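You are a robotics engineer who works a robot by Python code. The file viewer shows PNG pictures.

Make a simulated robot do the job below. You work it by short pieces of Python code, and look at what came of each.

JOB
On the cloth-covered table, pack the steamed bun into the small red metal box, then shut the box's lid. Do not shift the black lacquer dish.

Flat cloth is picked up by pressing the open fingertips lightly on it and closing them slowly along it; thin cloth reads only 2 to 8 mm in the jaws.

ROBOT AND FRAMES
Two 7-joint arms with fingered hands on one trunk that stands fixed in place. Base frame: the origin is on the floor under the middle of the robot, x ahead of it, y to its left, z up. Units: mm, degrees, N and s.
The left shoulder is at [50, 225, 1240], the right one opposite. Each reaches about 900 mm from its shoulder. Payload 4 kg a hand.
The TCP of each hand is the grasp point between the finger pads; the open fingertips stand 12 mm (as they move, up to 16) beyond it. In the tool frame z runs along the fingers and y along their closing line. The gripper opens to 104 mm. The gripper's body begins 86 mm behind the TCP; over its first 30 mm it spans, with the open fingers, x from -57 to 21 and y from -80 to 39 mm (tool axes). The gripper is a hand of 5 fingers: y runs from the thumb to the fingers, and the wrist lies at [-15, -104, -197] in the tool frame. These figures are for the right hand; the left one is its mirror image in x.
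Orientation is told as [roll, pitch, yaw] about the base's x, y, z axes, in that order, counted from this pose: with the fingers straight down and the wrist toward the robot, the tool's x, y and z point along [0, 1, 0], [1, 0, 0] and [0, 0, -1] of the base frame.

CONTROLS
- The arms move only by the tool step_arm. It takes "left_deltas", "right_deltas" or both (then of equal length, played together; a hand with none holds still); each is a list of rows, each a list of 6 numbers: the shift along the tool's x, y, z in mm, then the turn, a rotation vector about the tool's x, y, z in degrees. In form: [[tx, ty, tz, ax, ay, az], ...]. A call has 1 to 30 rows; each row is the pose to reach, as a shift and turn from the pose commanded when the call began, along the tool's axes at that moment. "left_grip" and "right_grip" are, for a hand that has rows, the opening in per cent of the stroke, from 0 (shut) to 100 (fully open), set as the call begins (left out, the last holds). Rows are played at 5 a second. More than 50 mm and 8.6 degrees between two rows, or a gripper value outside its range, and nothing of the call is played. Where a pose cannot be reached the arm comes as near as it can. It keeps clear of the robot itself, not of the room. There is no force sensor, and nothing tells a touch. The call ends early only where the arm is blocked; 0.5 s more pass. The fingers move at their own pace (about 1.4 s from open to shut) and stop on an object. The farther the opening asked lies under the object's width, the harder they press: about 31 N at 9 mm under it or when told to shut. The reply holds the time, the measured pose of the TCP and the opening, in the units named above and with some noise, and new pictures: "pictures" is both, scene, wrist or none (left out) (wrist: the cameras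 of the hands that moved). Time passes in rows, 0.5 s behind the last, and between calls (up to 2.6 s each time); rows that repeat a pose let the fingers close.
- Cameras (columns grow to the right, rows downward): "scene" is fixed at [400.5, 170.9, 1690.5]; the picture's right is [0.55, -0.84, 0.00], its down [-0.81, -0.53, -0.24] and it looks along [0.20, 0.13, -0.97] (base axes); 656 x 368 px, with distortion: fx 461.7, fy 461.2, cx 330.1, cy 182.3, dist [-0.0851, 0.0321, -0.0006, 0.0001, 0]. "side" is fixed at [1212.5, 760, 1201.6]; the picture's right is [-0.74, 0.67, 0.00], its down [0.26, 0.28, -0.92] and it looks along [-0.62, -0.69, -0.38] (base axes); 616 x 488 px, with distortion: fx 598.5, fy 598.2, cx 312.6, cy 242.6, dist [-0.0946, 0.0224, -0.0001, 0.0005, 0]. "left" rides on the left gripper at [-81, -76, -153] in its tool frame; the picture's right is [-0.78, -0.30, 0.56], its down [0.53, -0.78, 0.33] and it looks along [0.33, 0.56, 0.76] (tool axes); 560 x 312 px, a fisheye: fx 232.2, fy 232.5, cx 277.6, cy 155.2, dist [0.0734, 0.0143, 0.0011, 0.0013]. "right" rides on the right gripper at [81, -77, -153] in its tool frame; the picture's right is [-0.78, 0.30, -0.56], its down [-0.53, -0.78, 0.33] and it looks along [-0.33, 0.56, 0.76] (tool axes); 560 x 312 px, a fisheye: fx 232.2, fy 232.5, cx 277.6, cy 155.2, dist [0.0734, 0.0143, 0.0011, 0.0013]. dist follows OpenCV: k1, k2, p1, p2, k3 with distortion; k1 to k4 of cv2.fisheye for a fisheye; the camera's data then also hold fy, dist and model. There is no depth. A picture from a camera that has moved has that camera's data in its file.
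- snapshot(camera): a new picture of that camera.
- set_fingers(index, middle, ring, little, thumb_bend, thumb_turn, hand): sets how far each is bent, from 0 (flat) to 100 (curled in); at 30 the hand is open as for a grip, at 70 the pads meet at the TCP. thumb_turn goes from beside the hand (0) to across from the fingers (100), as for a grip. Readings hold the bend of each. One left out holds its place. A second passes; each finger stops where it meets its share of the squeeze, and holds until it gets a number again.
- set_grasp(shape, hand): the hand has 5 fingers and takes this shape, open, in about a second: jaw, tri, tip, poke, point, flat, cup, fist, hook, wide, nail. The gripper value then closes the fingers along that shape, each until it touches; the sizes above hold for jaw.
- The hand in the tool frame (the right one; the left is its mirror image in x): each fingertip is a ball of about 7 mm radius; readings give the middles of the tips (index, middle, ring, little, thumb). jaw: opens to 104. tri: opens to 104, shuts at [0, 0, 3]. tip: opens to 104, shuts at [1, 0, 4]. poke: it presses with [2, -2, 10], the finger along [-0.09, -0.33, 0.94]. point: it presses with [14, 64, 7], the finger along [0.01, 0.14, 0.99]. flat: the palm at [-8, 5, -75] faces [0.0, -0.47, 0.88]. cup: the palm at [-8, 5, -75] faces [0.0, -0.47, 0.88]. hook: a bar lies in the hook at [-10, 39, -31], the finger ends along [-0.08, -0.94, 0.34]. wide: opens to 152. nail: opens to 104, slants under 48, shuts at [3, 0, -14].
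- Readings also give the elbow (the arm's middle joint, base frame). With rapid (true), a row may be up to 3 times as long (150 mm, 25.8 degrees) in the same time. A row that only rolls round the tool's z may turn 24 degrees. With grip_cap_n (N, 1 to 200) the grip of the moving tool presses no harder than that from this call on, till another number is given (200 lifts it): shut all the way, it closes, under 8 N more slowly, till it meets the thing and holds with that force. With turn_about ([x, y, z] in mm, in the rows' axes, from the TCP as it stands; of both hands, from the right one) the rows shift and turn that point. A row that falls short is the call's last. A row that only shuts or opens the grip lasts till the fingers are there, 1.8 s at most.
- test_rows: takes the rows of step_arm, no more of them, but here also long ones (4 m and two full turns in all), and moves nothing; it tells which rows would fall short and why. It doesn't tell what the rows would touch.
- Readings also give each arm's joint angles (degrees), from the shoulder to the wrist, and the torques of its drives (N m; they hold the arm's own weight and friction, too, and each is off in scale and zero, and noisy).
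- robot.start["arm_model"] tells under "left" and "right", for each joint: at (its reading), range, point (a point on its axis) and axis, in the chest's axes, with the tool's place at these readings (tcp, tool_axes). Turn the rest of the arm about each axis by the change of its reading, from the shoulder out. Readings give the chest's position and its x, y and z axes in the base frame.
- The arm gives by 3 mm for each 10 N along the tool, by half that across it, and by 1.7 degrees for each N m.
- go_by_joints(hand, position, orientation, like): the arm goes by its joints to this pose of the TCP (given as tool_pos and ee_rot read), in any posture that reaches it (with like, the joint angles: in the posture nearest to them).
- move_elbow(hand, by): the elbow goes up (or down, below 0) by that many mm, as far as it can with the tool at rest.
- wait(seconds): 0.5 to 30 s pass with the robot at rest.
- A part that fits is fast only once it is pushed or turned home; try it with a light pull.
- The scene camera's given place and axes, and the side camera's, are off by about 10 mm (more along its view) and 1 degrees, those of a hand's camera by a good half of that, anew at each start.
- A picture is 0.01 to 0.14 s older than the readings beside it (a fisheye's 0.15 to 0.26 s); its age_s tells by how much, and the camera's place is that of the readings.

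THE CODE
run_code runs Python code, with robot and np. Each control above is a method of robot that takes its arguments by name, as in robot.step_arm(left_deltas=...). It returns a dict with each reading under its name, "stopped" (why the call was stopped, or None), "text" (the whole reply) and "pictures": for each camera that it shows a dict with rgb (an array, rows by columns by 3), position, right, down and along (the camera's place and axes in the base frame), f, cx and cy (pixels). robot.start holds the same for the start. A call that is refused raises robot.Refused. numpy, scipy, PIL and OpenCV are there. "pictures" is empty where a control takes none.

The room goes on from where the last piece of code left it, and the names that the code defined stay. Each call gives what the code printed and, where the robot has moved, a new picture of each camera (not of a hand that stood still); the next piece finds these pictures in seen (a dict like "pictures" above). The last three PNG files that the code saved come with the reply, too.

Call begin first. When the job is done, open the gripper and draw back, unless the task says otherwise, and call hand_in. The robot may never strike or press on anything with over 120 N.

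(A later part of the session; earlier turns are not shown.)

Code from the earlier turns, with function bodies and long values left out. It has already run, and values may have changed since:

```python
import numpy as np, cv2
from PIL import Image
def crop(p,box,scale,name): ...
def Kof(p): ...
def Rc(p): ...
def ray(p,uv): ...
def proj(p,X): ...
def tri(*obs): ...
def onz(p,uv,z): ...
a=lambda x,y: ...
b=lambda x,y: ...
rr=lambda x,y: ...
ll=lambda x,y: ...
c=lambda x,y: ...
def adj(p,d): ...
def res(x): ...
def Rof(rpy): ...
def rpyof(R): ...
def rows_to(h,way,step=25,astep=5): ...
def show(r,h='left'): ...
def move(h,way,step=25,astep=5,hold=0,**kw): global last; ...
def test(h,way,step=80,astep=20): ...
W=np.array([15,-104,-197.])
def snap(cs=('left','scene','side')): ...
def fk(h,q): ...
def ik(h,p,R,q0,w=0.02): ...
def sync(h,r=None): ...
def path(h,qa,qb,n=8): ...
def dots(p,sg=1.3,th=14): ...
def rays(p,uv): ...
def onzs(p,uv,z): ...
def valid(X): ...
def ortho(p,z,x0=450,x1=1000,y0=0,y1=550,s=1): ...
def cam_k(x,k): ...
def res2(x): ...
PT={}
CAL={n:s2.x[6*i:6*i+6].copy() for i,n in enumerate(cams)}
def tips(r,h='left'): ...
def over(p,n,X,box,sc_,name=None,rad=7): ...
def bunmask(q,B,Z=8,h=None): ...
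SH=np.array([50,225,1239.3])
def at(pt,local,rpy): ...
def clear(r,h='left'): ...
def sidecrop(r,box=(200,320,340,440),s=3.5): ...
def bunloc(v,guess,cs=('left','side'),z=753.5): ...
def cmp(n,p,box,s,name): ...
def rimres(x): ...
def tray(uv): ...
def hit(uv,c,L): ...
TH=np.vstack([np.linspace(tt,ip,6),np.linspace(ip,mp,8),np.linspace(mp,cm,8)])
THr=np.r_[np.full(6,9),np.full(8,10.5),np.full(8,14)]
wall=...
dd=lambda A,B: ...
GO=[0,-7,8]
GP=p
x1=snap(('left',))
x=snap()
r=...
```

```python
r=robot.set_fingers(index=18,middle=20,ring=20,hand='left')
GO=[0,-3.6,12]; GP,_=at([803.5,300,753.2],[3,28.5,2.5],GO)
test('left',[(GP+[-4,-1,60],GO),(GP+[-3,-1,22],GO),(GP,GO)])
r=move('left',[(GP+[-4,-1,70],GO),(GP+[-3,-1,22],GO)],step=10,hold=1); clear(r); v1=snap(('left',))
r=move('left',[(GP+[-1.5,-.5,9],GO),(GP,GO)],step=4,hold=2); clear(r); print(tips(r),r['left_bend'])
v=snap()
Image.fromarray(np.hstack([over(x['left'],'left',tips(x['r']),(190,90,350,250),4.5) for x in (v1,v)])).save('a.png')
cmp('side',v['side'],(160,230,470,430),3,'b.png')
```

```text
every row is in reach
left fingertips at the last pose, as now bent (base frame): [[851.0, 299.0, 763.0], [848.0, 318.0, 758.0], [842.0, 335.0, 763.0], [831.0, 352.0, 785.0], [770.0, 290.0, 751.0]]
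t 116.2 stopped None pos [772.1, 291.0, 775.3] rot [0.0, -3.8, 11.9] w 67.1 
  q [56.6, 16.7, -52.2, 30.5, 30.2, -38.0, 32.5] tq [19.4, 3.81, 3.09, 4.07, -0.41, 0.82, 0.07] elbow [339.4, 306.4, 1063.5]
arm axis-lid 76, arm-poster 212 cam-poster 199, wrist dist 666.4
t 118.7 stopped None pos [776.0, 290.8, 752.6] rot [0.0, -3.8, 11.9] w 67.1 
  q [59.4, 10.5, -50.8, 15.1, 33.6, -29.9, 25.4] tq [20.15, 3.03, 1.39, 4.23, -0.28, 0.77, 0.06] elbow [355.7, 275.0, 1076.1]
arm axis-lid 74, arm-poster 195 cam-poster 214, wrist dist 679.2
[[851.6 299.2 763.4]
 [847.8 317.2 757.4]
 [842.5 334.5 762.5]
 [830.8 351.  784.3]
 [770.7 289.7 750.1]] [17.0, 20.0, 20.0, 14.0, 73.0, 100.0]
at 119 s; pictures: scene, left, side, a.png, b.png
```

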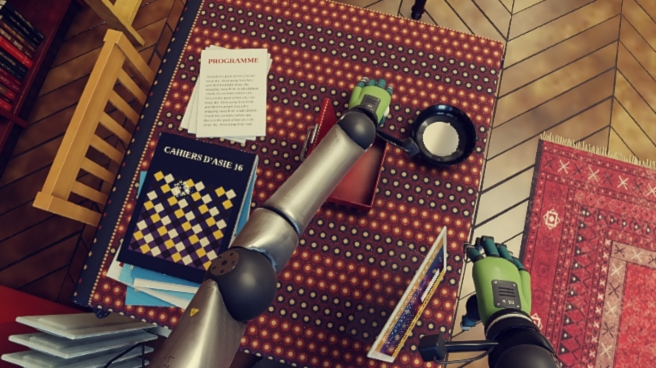

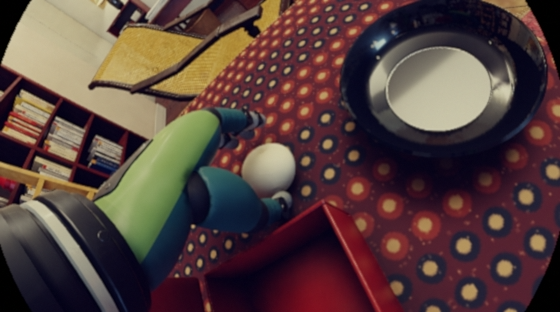

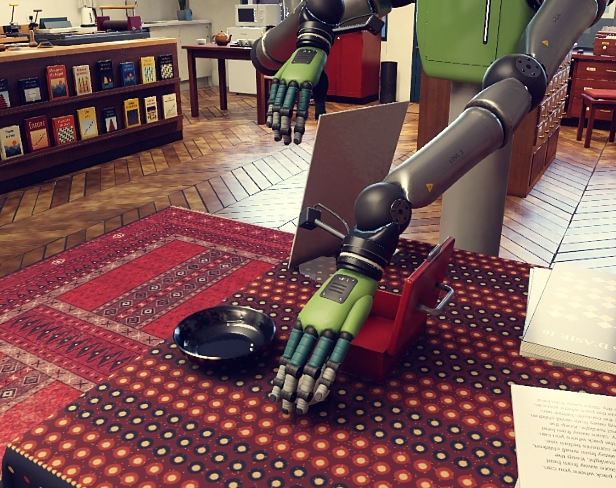

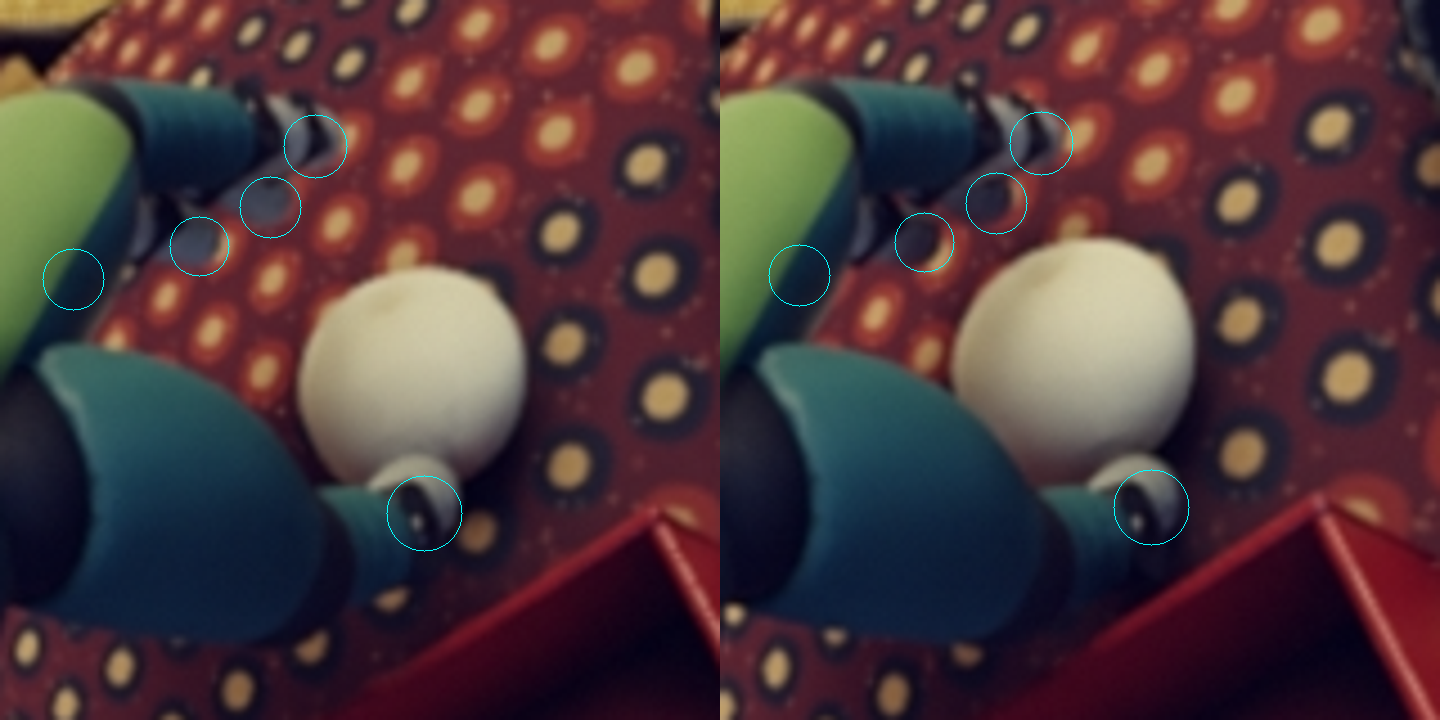

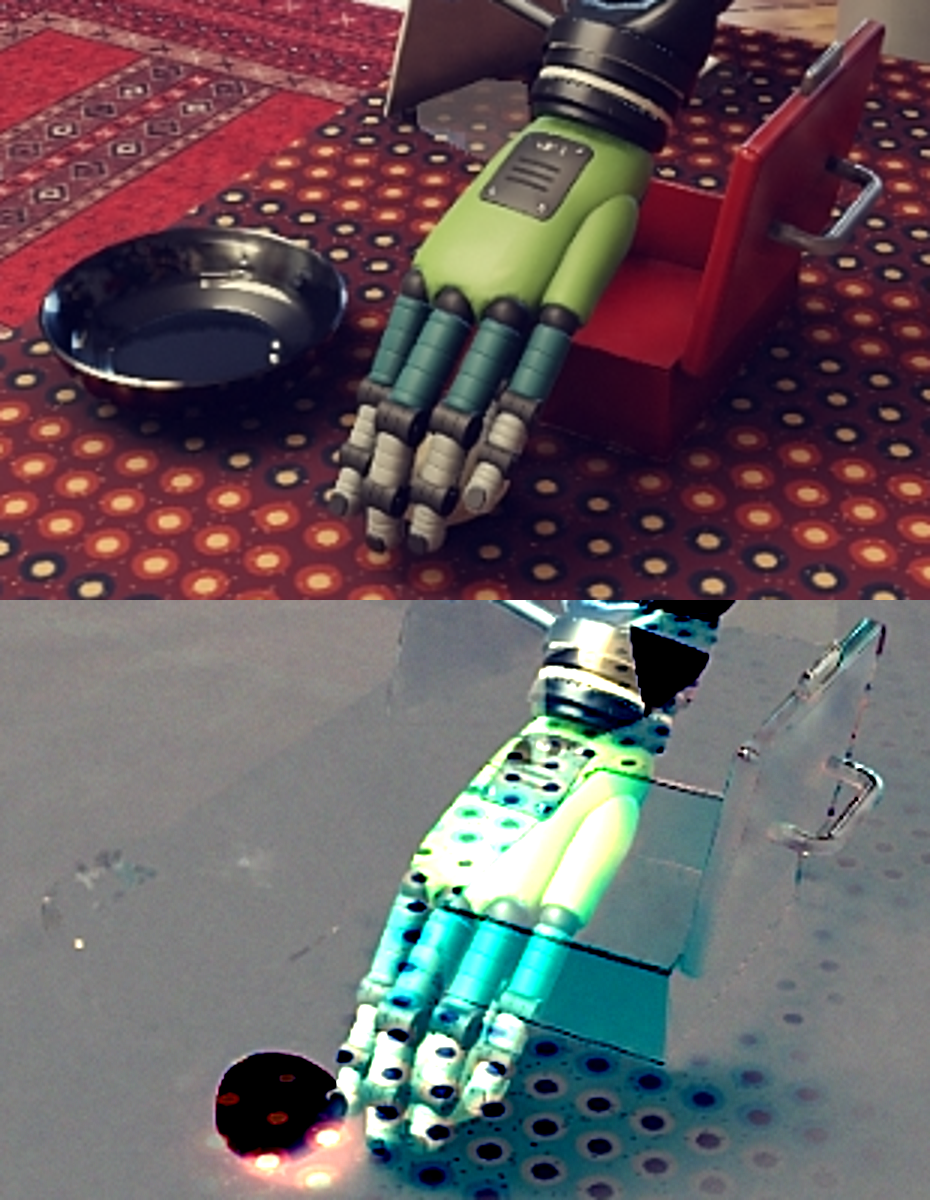

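```python
tl=[]
for fi,fm,fr in ((28,28,29),(33,32,35),(37,36,40)):
    r=robot.set_fingers(index=fi,middle=fm,ring=fr,hand='left'); last=r; print(r['left_bend'],r['left_fingertips'],r['left_gripper_width'])
    x=snap(('left',)); tl.append(over(x['left'],'left',tips(x['r']),(200,100,330,230),4.5))
r=move('left',[(GP+[0,0,12],GO)],step=3,hold=2); print(r['left_bend'],r['left_fingertips'])
x=snap(); tl.append(over(x['left'],'left',tips(x['r']),(200,100,330,230),4.5))
Image.fromarray(np.vstack([np.hstack(tl[:2]),np.hstack(tl[2:])])).save('a.png')
over(x['side'],'side',tips(x['r']),(250,330,360,430),7,'b.png');
```

```text
[30.0, 28.0, 28.0, 14.0, 73.0, 100.0] [[-6.0, 57.3, 2.9], [10.7, 62.8, 4.3], [27.9, 63.2, -1.5], [47.6, 68.0, -27.3], [-0.6, -8.2, 2.6]] 50.3
[33.0, 32.0, 35.0, 14.0, 71.0, 100.0] [[-5.8, 55.9, 3.7], [10.5, 57.4, 4.0], [28.6, 54.4, 0.4], [47.6, 68.0, -27.3], [-0.2, -7.6, 1.3]] 47.8
[33.0, 36.0, 40.0, 14.0, 73.0, 100.0] [[-5.8, 55.9, 3.7], [11.4, 52.1, 4.3], [28.4, 47.2, 0.5], [47.6, 68.0, -27.3], [-0.8, -5.7, 2.0]] 47.2
t 125.4 stopped None pos [777.4, 291.6, 765.0] rot [0.1, -3.8, 11.9] w 47.2 
  q [57.9, 13.7, -51.4, 23.2, 31.4, -34.3, 29.3] tq [19.92, 3.3, 2.61, 3.6, -0.18, 0.94, -0.06] elbow [350.0, 291.2, 1067.3]
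[33.0, 36.0, 40.0, 14.0, 73.0, 100.0] [[-5.8, 55.9, 3.7], [11.4, 52.1, 4.3], [28.4, 47.2, 0.5], [47.6, 68.0, -27.3], [-0.8, -5.7, 2.0]]
at 126 s; pictures: scene, left, side, a.png, b.png
```

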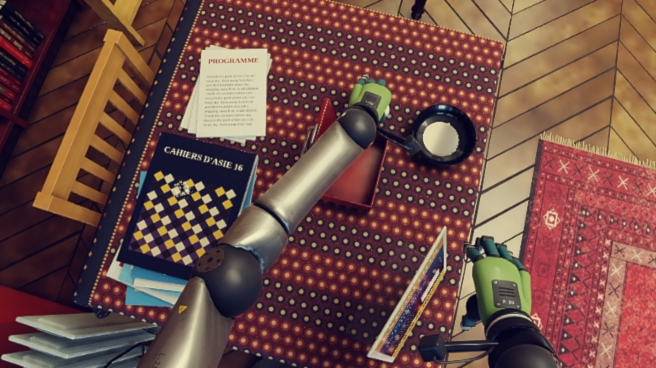

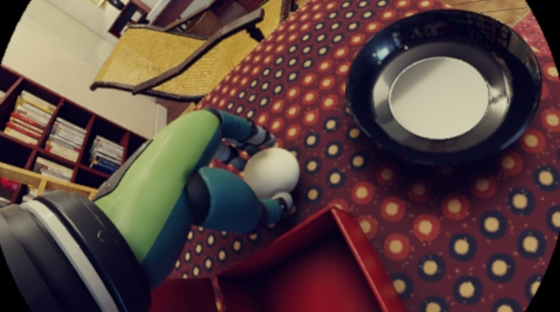

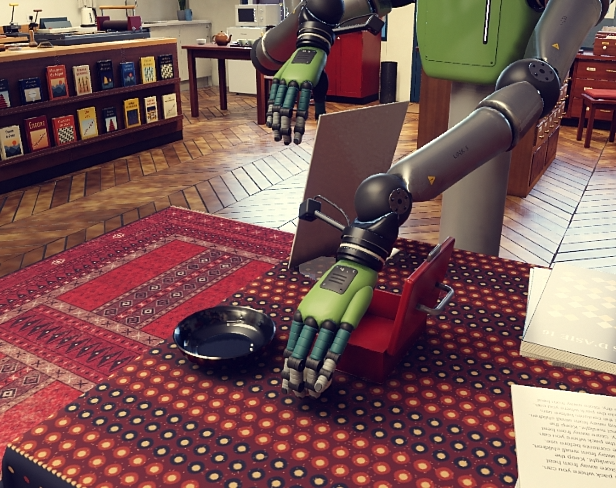

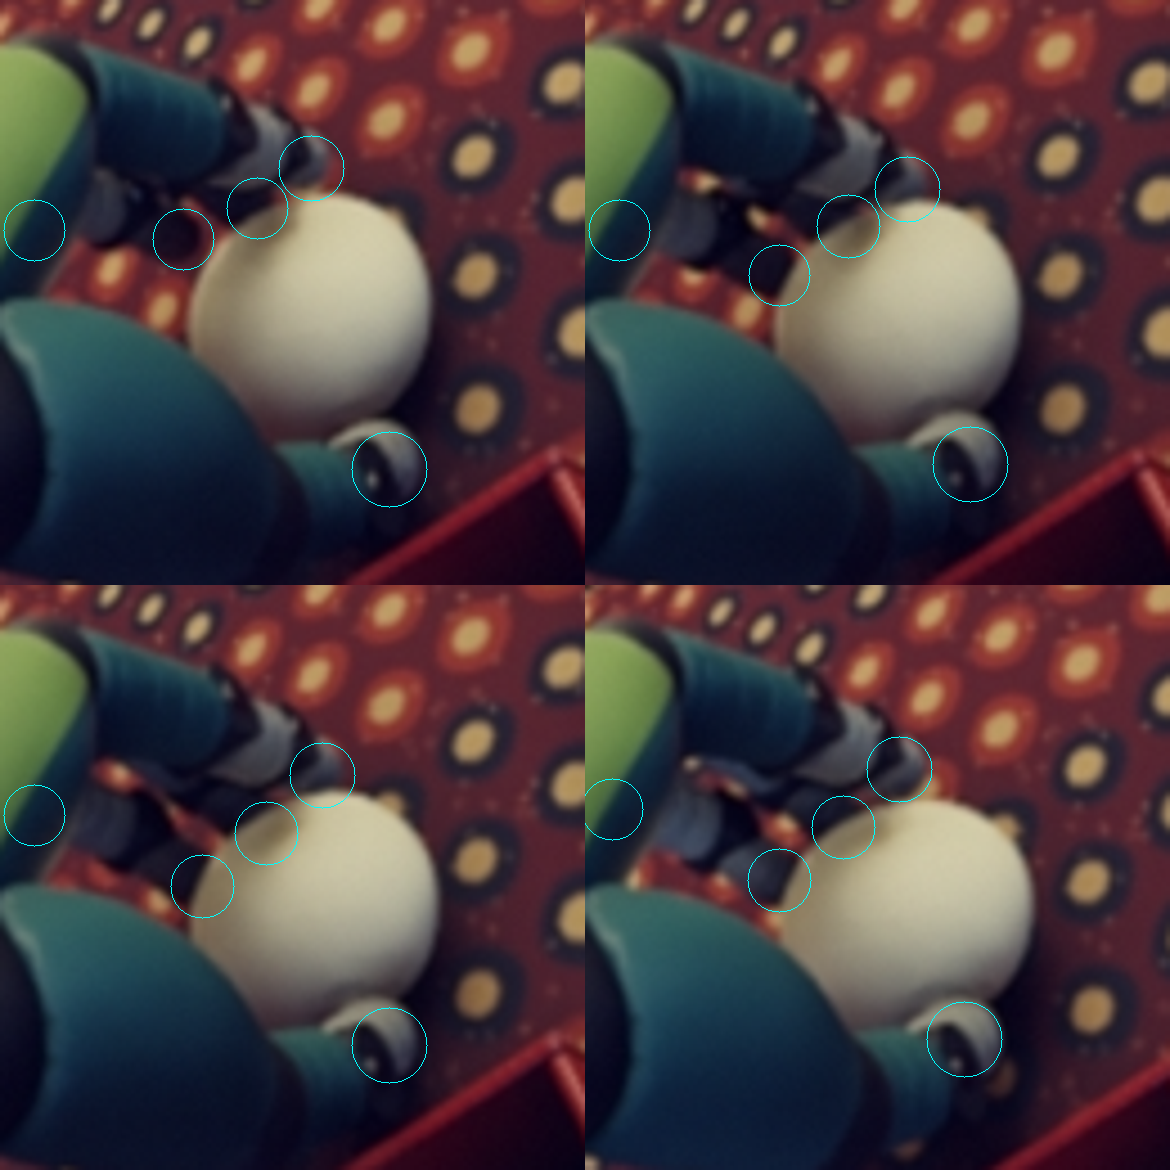

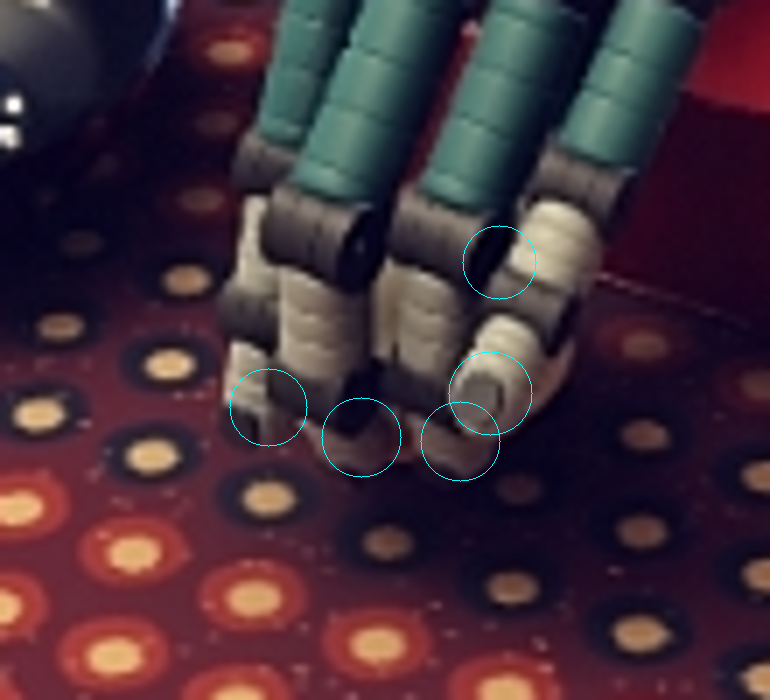

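```python
tl=[]
r=robot.set_fingers(index=41,hand='left'); last=r; print(r['left_bend'],r['left_fingertips'],r['left_gripper_width'])
x=snap(('left',)); tl.append(over(x['left'],'left',tips(x['r']),(200,100,330,230),4.5)); print(x['r']['left_bend'])
r=move('left',[(GP+[0,0,26],GO)],step=3,hold=3); print(r['left_bend'],r['left_fingertips'])
x=snap(); tl.append(over(x['left'],'left',tips(x['r']),(200,100,330,230),4.5))
Image.fromarray(np.hstack(tl[:2])).save('a.png')
over(x['side'],'side',tips(x['r']),(250,330,360,430),7,'b.png');
```

```text
[33.0, 36.0, 40.0, 14.0, 73.0, 100.0] [[-5.8, 55.9, 3.7], [11.4, 52.1, 4.3], [28.4, 47.2, 0.5], [47.6, 68.0, -27.3], [-0.8, -5.7, 2.0]] 47.2
[33.0, 36.0, 40.0, 14.0, 73.0, 100.0]
t 129.2 stopped None pos [776.1, 292.3, 779.4] rot [0.1, -3.8, 11.9] w 47.2 
  q [57.2, 16.0, -51.4, 29.1, 30.3, -37.8, 31.3] tq [20.02, 2.64, 2.89, 3.55, -0.29, 0.86, -0.07] elbow [343.8, 309.2, 1066.3]
[33.0, 36.0, 40.0, 14.0, 73.0, 100.0] [[-5.8, 55.9, 3.7], [11.4, 52.1, 4.3], [28.4, 47.2, 0.5], [47.6, 68.0, -27.3], [-0.8, -5.7, 2.0]]
at 130 s; pictures: scene, left, side, a.png, b.png
```

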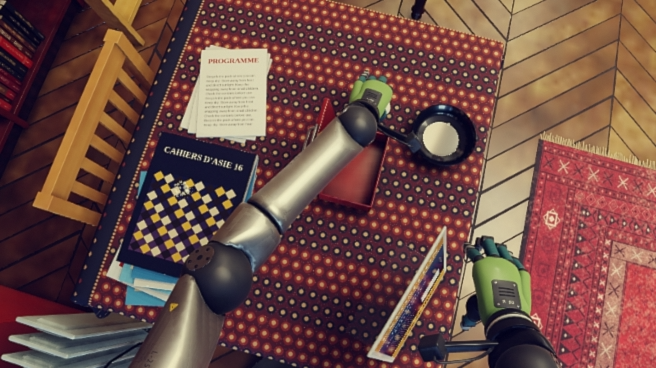

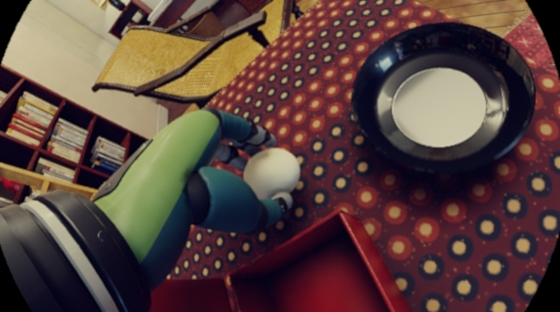

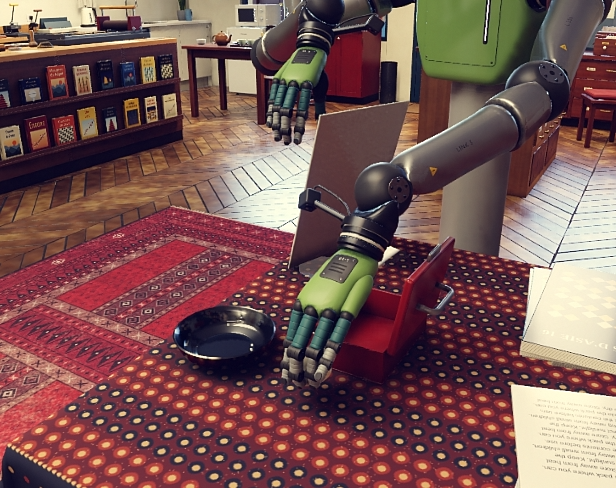

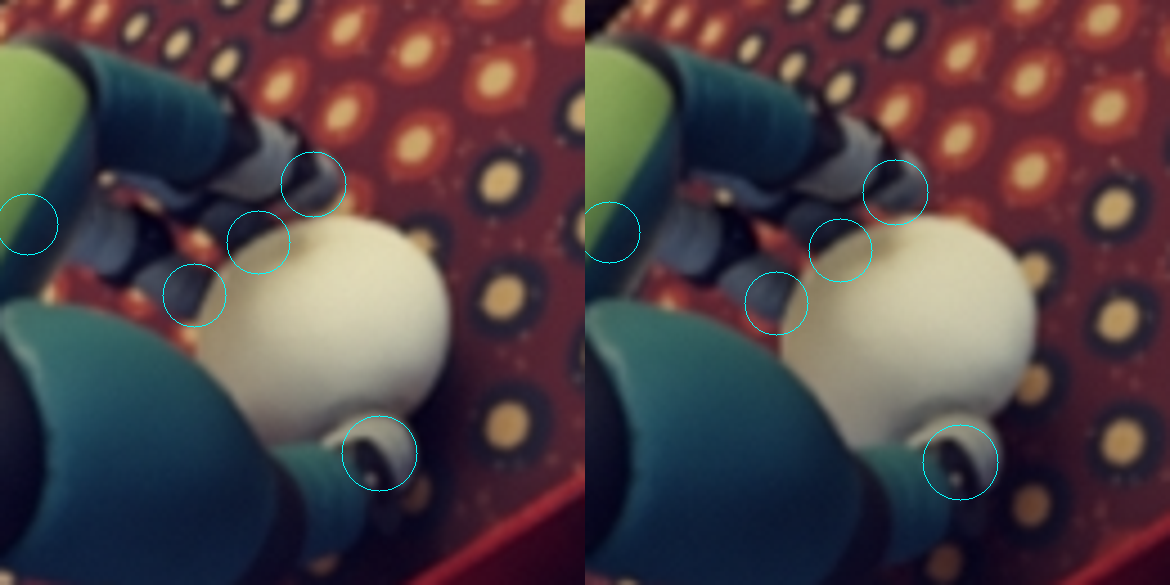

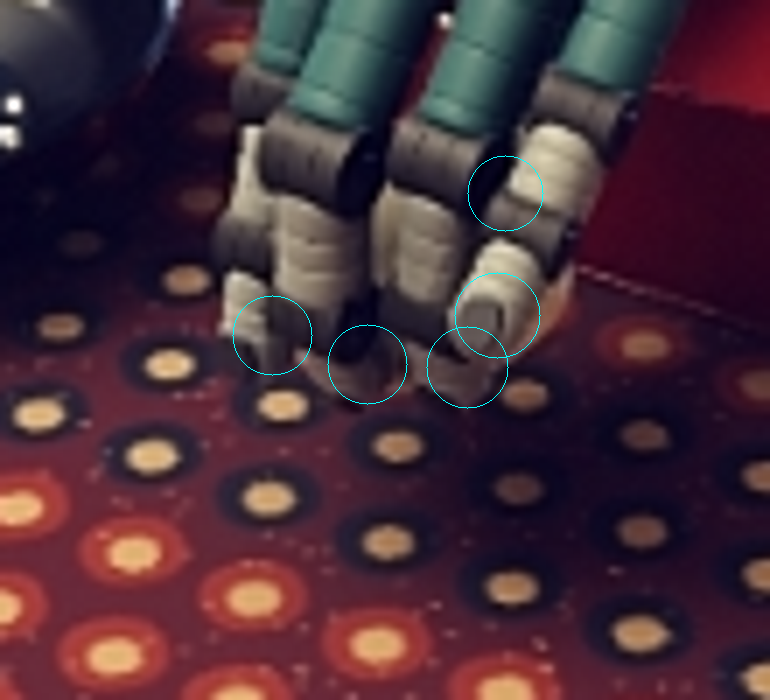

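```python
U=PT['far front']-PT['near front']+PT['far hinge']-PT['near hinge']; U[2]=0; U/=np.linalg.norm(U); Wd=np.array([-U[1],U[0],0])
BC=np.mean([PT[k] for k in('far front','near front','far hinge','near hinge')],0)+[-1,0,0]; print(U,BC,np.degrees(np.arctan2(U[1],U[0])))
PO=[0,-3.6,18]; BL=np.array([1,27,3.]); tgt=BC+7*U-16*Wd
PP,_=at([tgt[0],tgt[1],755],BL,PO); PP[2]=GP[2]+2.5; print(PP)
way=[(GP+[0,0,70],GO),(PP+[0,0,68],PO)]
test('left',way+[(PP,PO)])
r=move('left',way,step=8,hold=1); clear(r); print(r['left_bend'])
x=snap(); over(x['left'],'left',tips(x['r']),(160,60,420,300),4,'a.png');
```

```text
[1.  0.3 0. ] [659.  269.1 784.5] 17.97905737962856
[645.1 246.7 756.4]
every row is in reach
left fingertips at the last pose, as now bent (base frame): [[700.0, 258.0, 756.0], [691.0, 273.0, 755.0], [681.0, 288.0, 759.0], [693.0, 313.0, 787.0], [640.0, 244.0, 754.0]]
t 135.0 stopped None pos [645.5, 247.2, 824.5] rot [0.0, -3.8, 18.1] w 47.2 
  q [41.5, 34.6, -53.0, 84.6, 16.5, -68.0, 62.1] tq [15.48, 5.23, 6.14, 4.08, -0.66, 0.52, -0.12] elbow [255.2, 408.9, 1025.1]
arm axis-lid 88, arm-poster 145 cam-poster 87, wrist dist 529.9
[33.0, 36.0, 40.0, 14.0, 73.0, 100.0]
at 136 s; pictures: scene, left, side, a.png
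```

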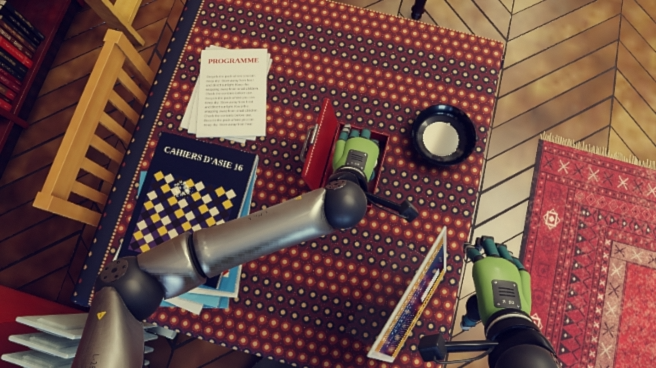

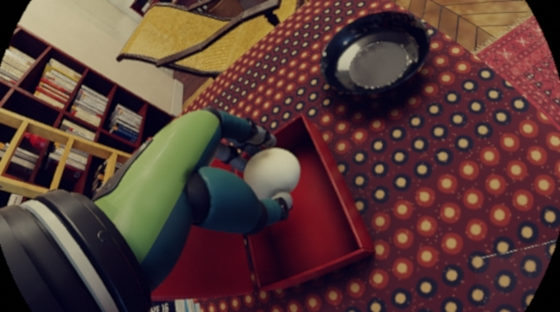

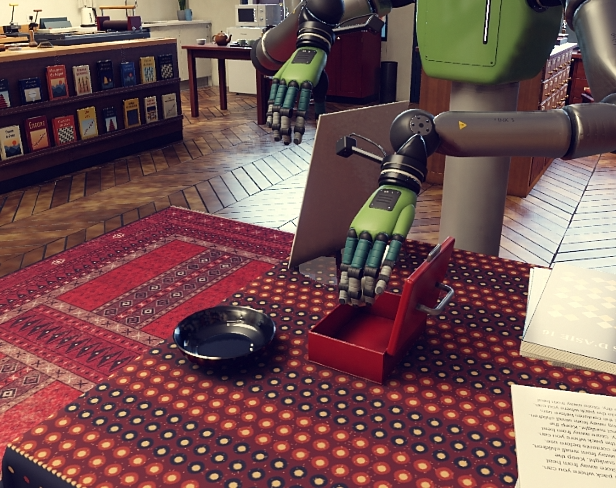

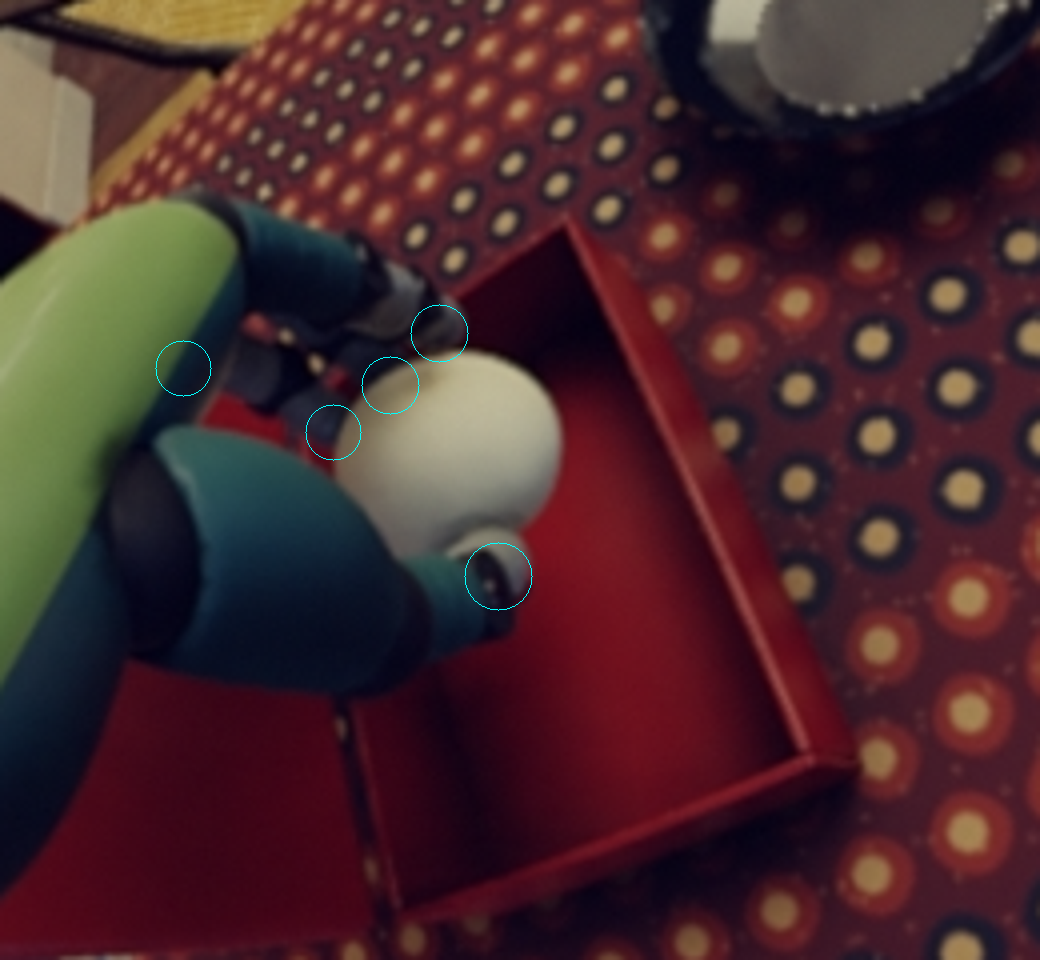

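```python
r=move('left',[(PP+[0,0,15],PO)],step=7,hold=1); clear(r); x1=snap(('left',))
r=move('left',[(PP+[0,0,-0.5],PO)],step=3,hold=2); clear(r); print(r['left_bend'],tips(r))
x=snap(); Image.fromarray(np.hstack([over(y['left'],'left',tips(y['r']),(200,90,380,270),4) for y in (x1,x)])).save('a.png')
cmp('side',x['side'],(290,200,470,400),3,'b.png')
```

```text
t 137.6 stopped None pos [645.3, 247.0, 770.9] rot [0.0, -3.6, 18.0] w 47.2 
  q [38.7, 31.8, -53.8, 77.7, 12.9, -61.5, 63.3] tq [14.56, 5.08, 5.83, 4.48, -0.83, 0.5, 0.02] elbow [249.3, 396.1, 1009.1]
arm axis-lid 83, arm-poster 160 cam-poster 129, wrist dist 554.6
t 139.9 stopped None pos [645.1, 246.3, 754.6] rot [0.0, -3.6, 18.0] w 47.2 
  q [37.9, 30.9, -53.9, 75.6, 11.7, -59.5, 63.8] tq [14.44, 5.29, 5.96, 4.21, -0.66, 0.44, -0.02] elbow [249.9, 388.5, 1002.8]
arm axis-lid 83, arm-poster 167 cam-poster 142, wrist dist 561.8
[33.0, 36.0, 40.0, 14.0, 73.0, 100.0] [[700.2 258.1 754.4]
 [691.3 273.3 753.6]
 [681.2 287.9 757.1]
 [693.3 312.  786.1]
 [639.4 244.2 752.8]]
at 141 s; pictures: scene, left, side, a.png, b.png
```

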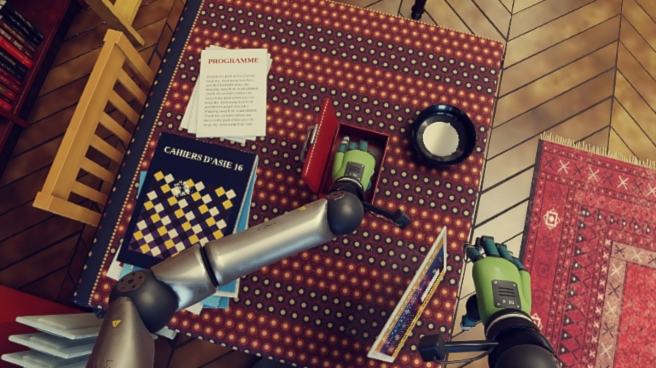

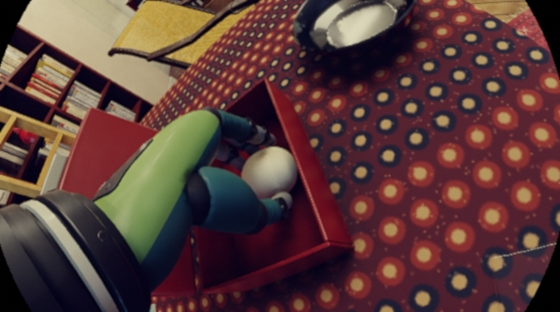

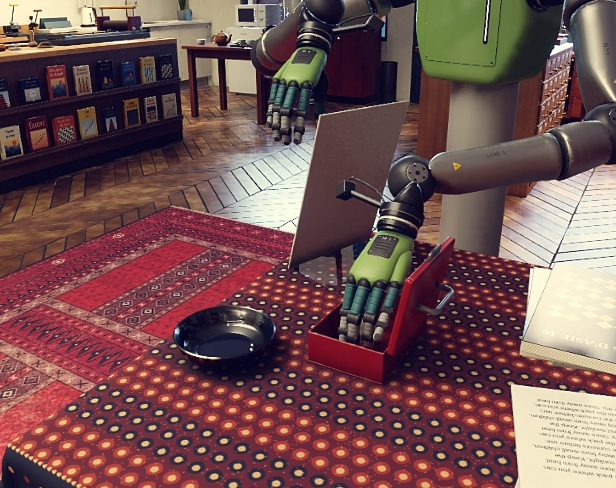

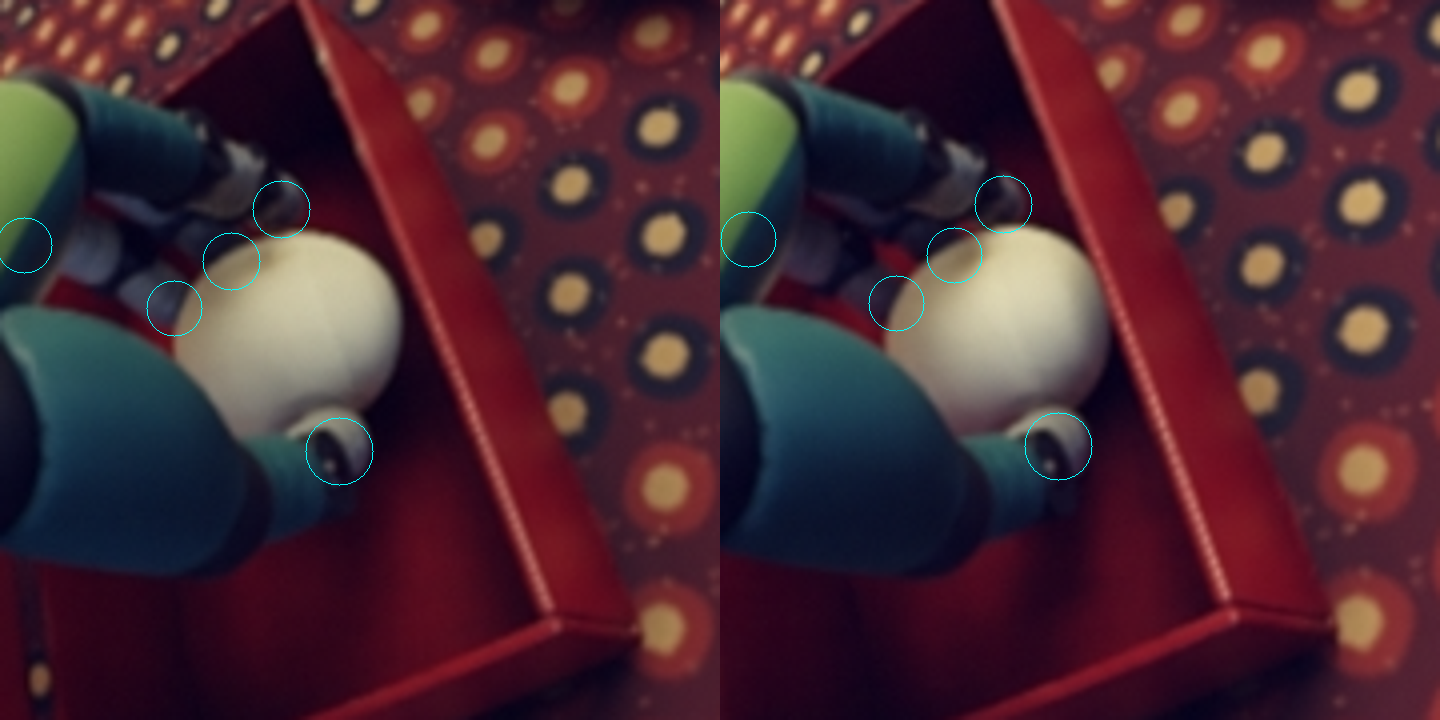

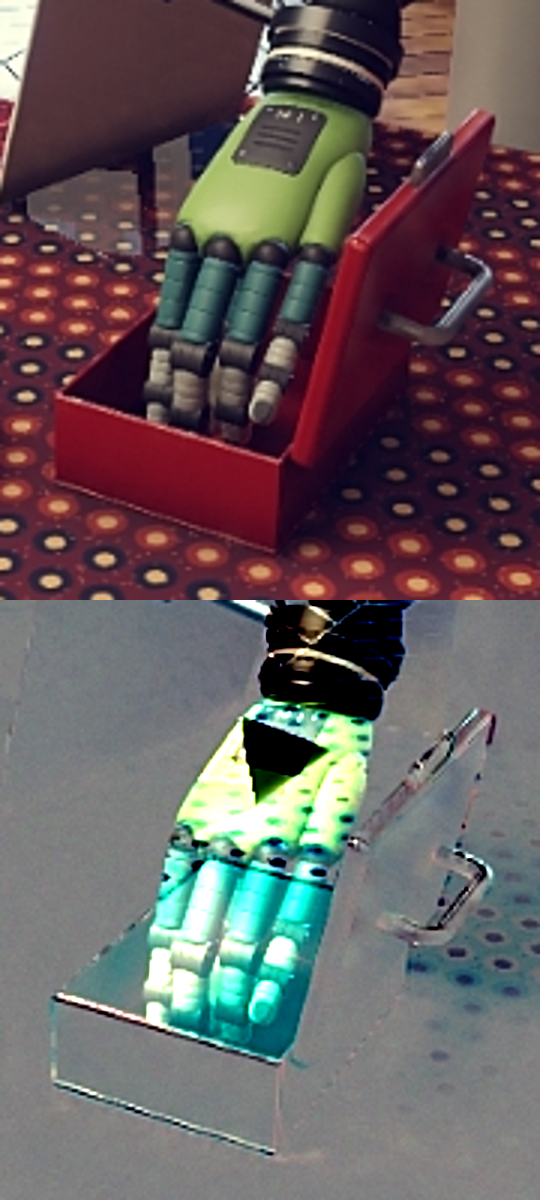

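```python
r=robot.set_fingers(index=23,middle=23,ring=23,thumb_bend=62,hand='left'); print(r['left_bend'])
r=robot.wait(seconds=1); last=r; print(r['left_bend'],r['left_fingertips'])
x1=snap(('left',))
if max(r['left_bend'][1:3])<28:
    r=move('left',[(PP+[0,0,30],PO)],step=5); 
    r=move('left',[(PP+[0,0,110],PO)],step=12,hold=1); clear(r)
x=snap(); Image.fromarray(np.hstack([over(y['left'],'left',tips(y['r']),(200,90,380,270),4) for y in (x1,x)])).save('a.png')
```

```text
[23.0, 23.0, 25.0, 14.0, 63.0, 100.0]
[23.0, 23.0, 23.0, 14.0, 63.0, 100.0] [[-7.2, 66.9, -1.0], [10.5, 70.0, 2.4], [28.6, 70.1, -2.5], [47.6, 68.0, -27.3], [-0.3, -18.2, 2.5]]
t 145.1 stopped None pos [646.0, 246.7, 787.0] rot [0.0, -3.6, 18.0] w 70.6 
  q [39.7, 32.9, -54.0, 79.8, 14.1, -63.3, 63.3] tq [15.32, 5.87, 6.36, 4.43, -0.62, 0.39, -0.05] elbow [250.6, 399.1, 1014.4]
t 146.9 stopped None pos [646.8, 247.5, 866.1] rot [0.0, -3.6, 18.0] w 70.6 
  q [44.3, 36.2, -52.0, 88.9, 19.6, -73.1, 60.6] tq [15.52, 5.37, 6.73, 3.86, -0.66, 0.51, -0.08] elbow [261.8, 417.3, 1039.3]
arm axis-lid 110, arm-poster 147 cam-poster 65, wrist dist 513.4
at 147 s; pictures: scene, left, side, a.png
```

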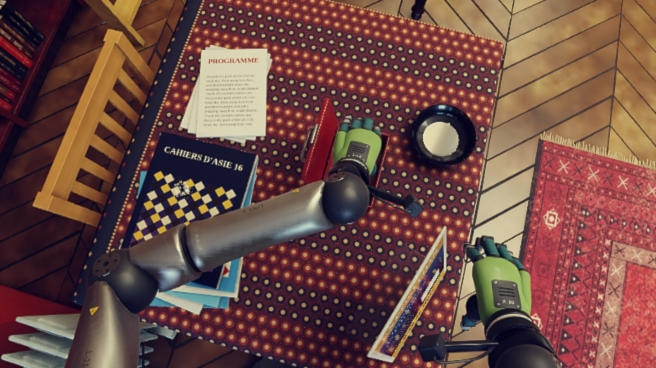

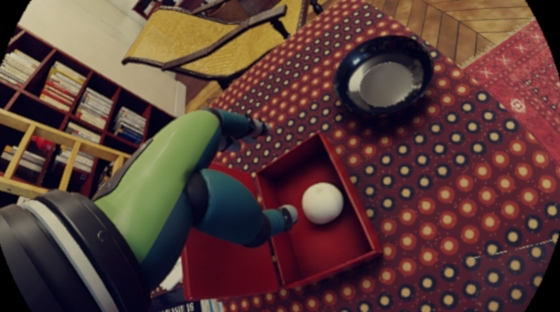

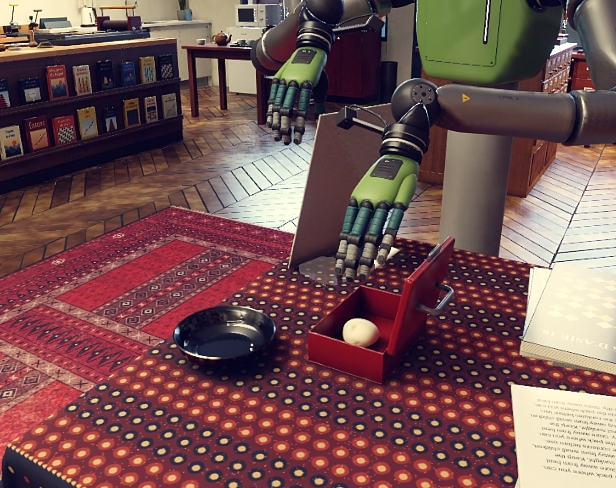

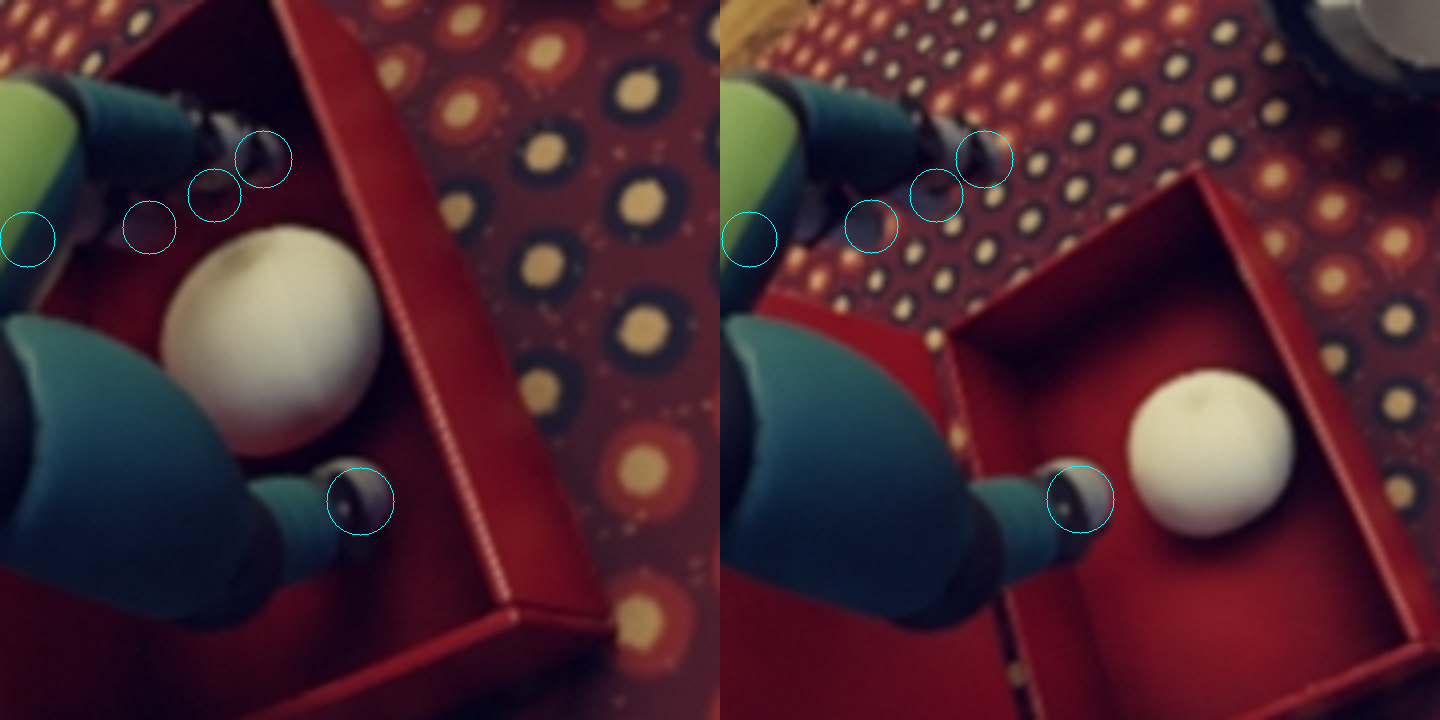

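```python
way=[(PP+[0,25,150],PO),(PP+[0,40,200],[0,0,12]),([620,470,950],[0,0,12])]
test('left',way)
r=move('left',way,step=20,hold=1); clear(r)
h1=snap()
r=move('left',[([640,520,880],[-25,0,15])],step=20,hold=1); clear(r)
h2=snap()
for k,h in (('a',h1),('b',h2)):
    uv=proj(adj(h['left'],CAL['left']),[635,350,835])[0].astype(int); print(uv)
crop(h2['side'],(370,225,470,385),7,'c.png')
Image.fromarray(np.hstack([h1['left']['rgb'],h2['left']['rgb']])).save('a.png')
```

```text
every row is in reach
left fingertips at the last pose, as now bent (base frame): [[687.0, 477.0, 950.0], [687.0, 496.0, 947.0], [683.0, 512.0, 952.0], [677.0, 531.0, 976.0], [603.0, 466.0, 946.0]]
t 151.1 stopped None pos [620.7, 470.4, 949.0] rot [0.1, 0.1, 12.1] w 70.6 
  q [44.4, 59.9, -39.4, 84.3, 51.1, -63.4, 28.7] tq [12.99, 10.87, 7.92, 2.5, -0.45, 0.7, -0.01] elbow [191.0, 520.9, 1115.7]
arm axis-lid 208, arm-poster 399 cam-poster 303, wrist dist 530.9
t 153.3 stopped None pos [640.4, 520.8, 879.8] rot [-25.0, 0.1, 15.0] w 70.6 
  q [38.7, 54.2, -30.5, 56.5, 83.7, -48.0, 2.0] tq [12.42, 13.98, 6.12, 3.24, 0.25, 0.95, -0.05] elbow [203.3, 499.8, 1085.9]
arm axis-lid 229, arm-poster 454 cam-poster 411, wrist dist 617.7
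[425 169]
[452 195]
at 154 s; pictures: scene, left, side, c.png, a.png
```

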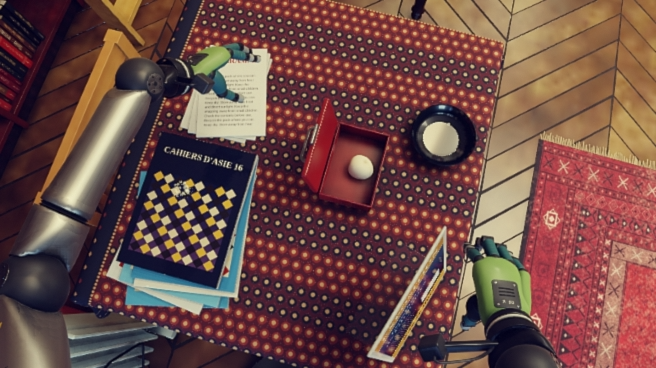

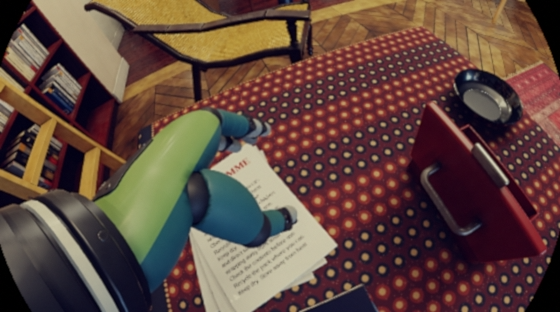

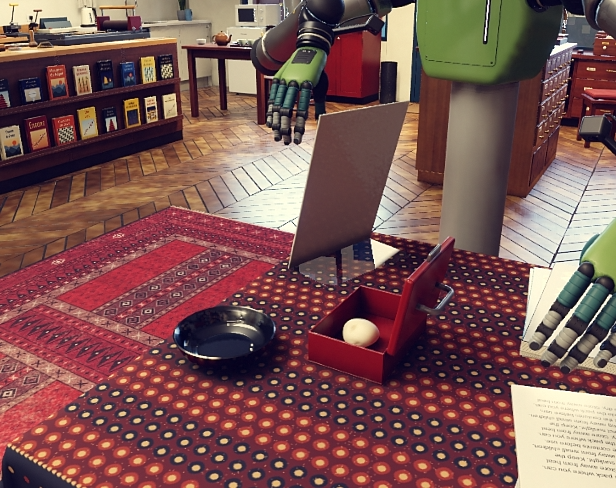

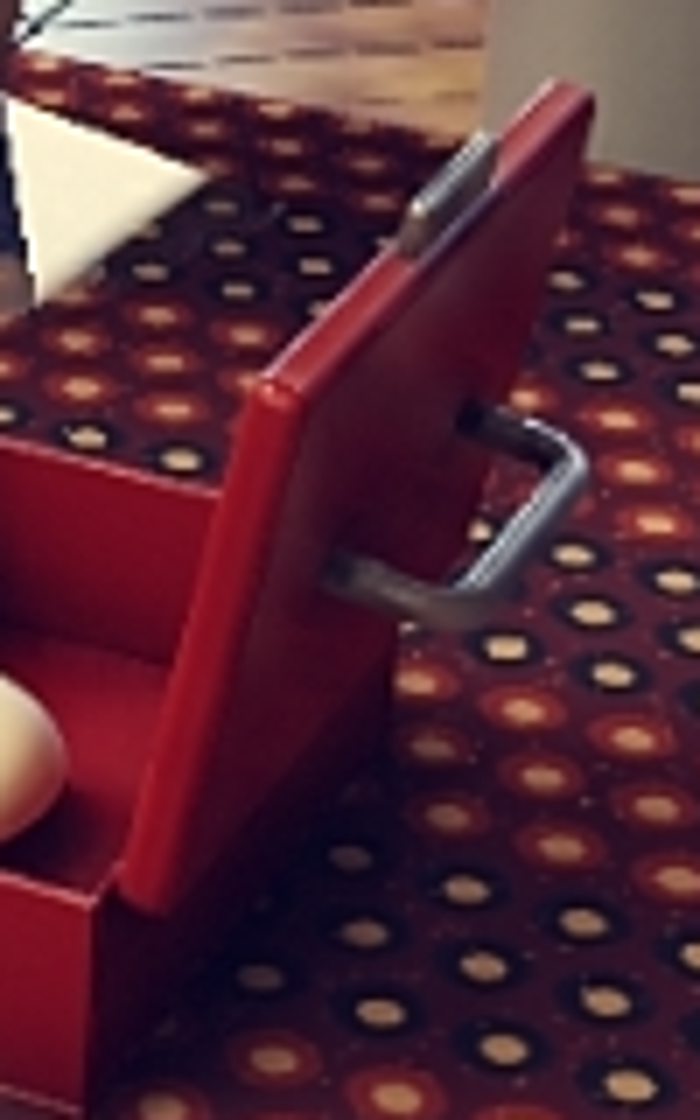

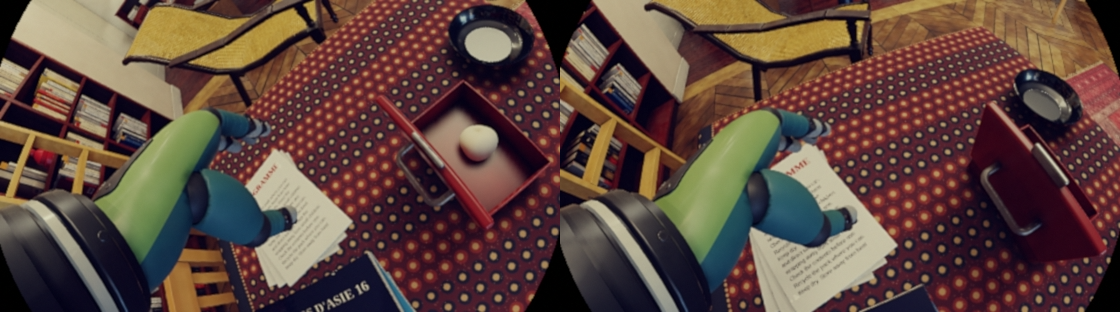

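```python
crop(h1['left'],(360,70,560,240),5,'a.png'); crop(h2['left'],(390,90,560,280),5,'b.png')
cmp('scene',h1['scene'],(0,0,656,368),1.5,'c.png')
```

```text
at 154 s; pictures: a.png, b.png, c.png
```

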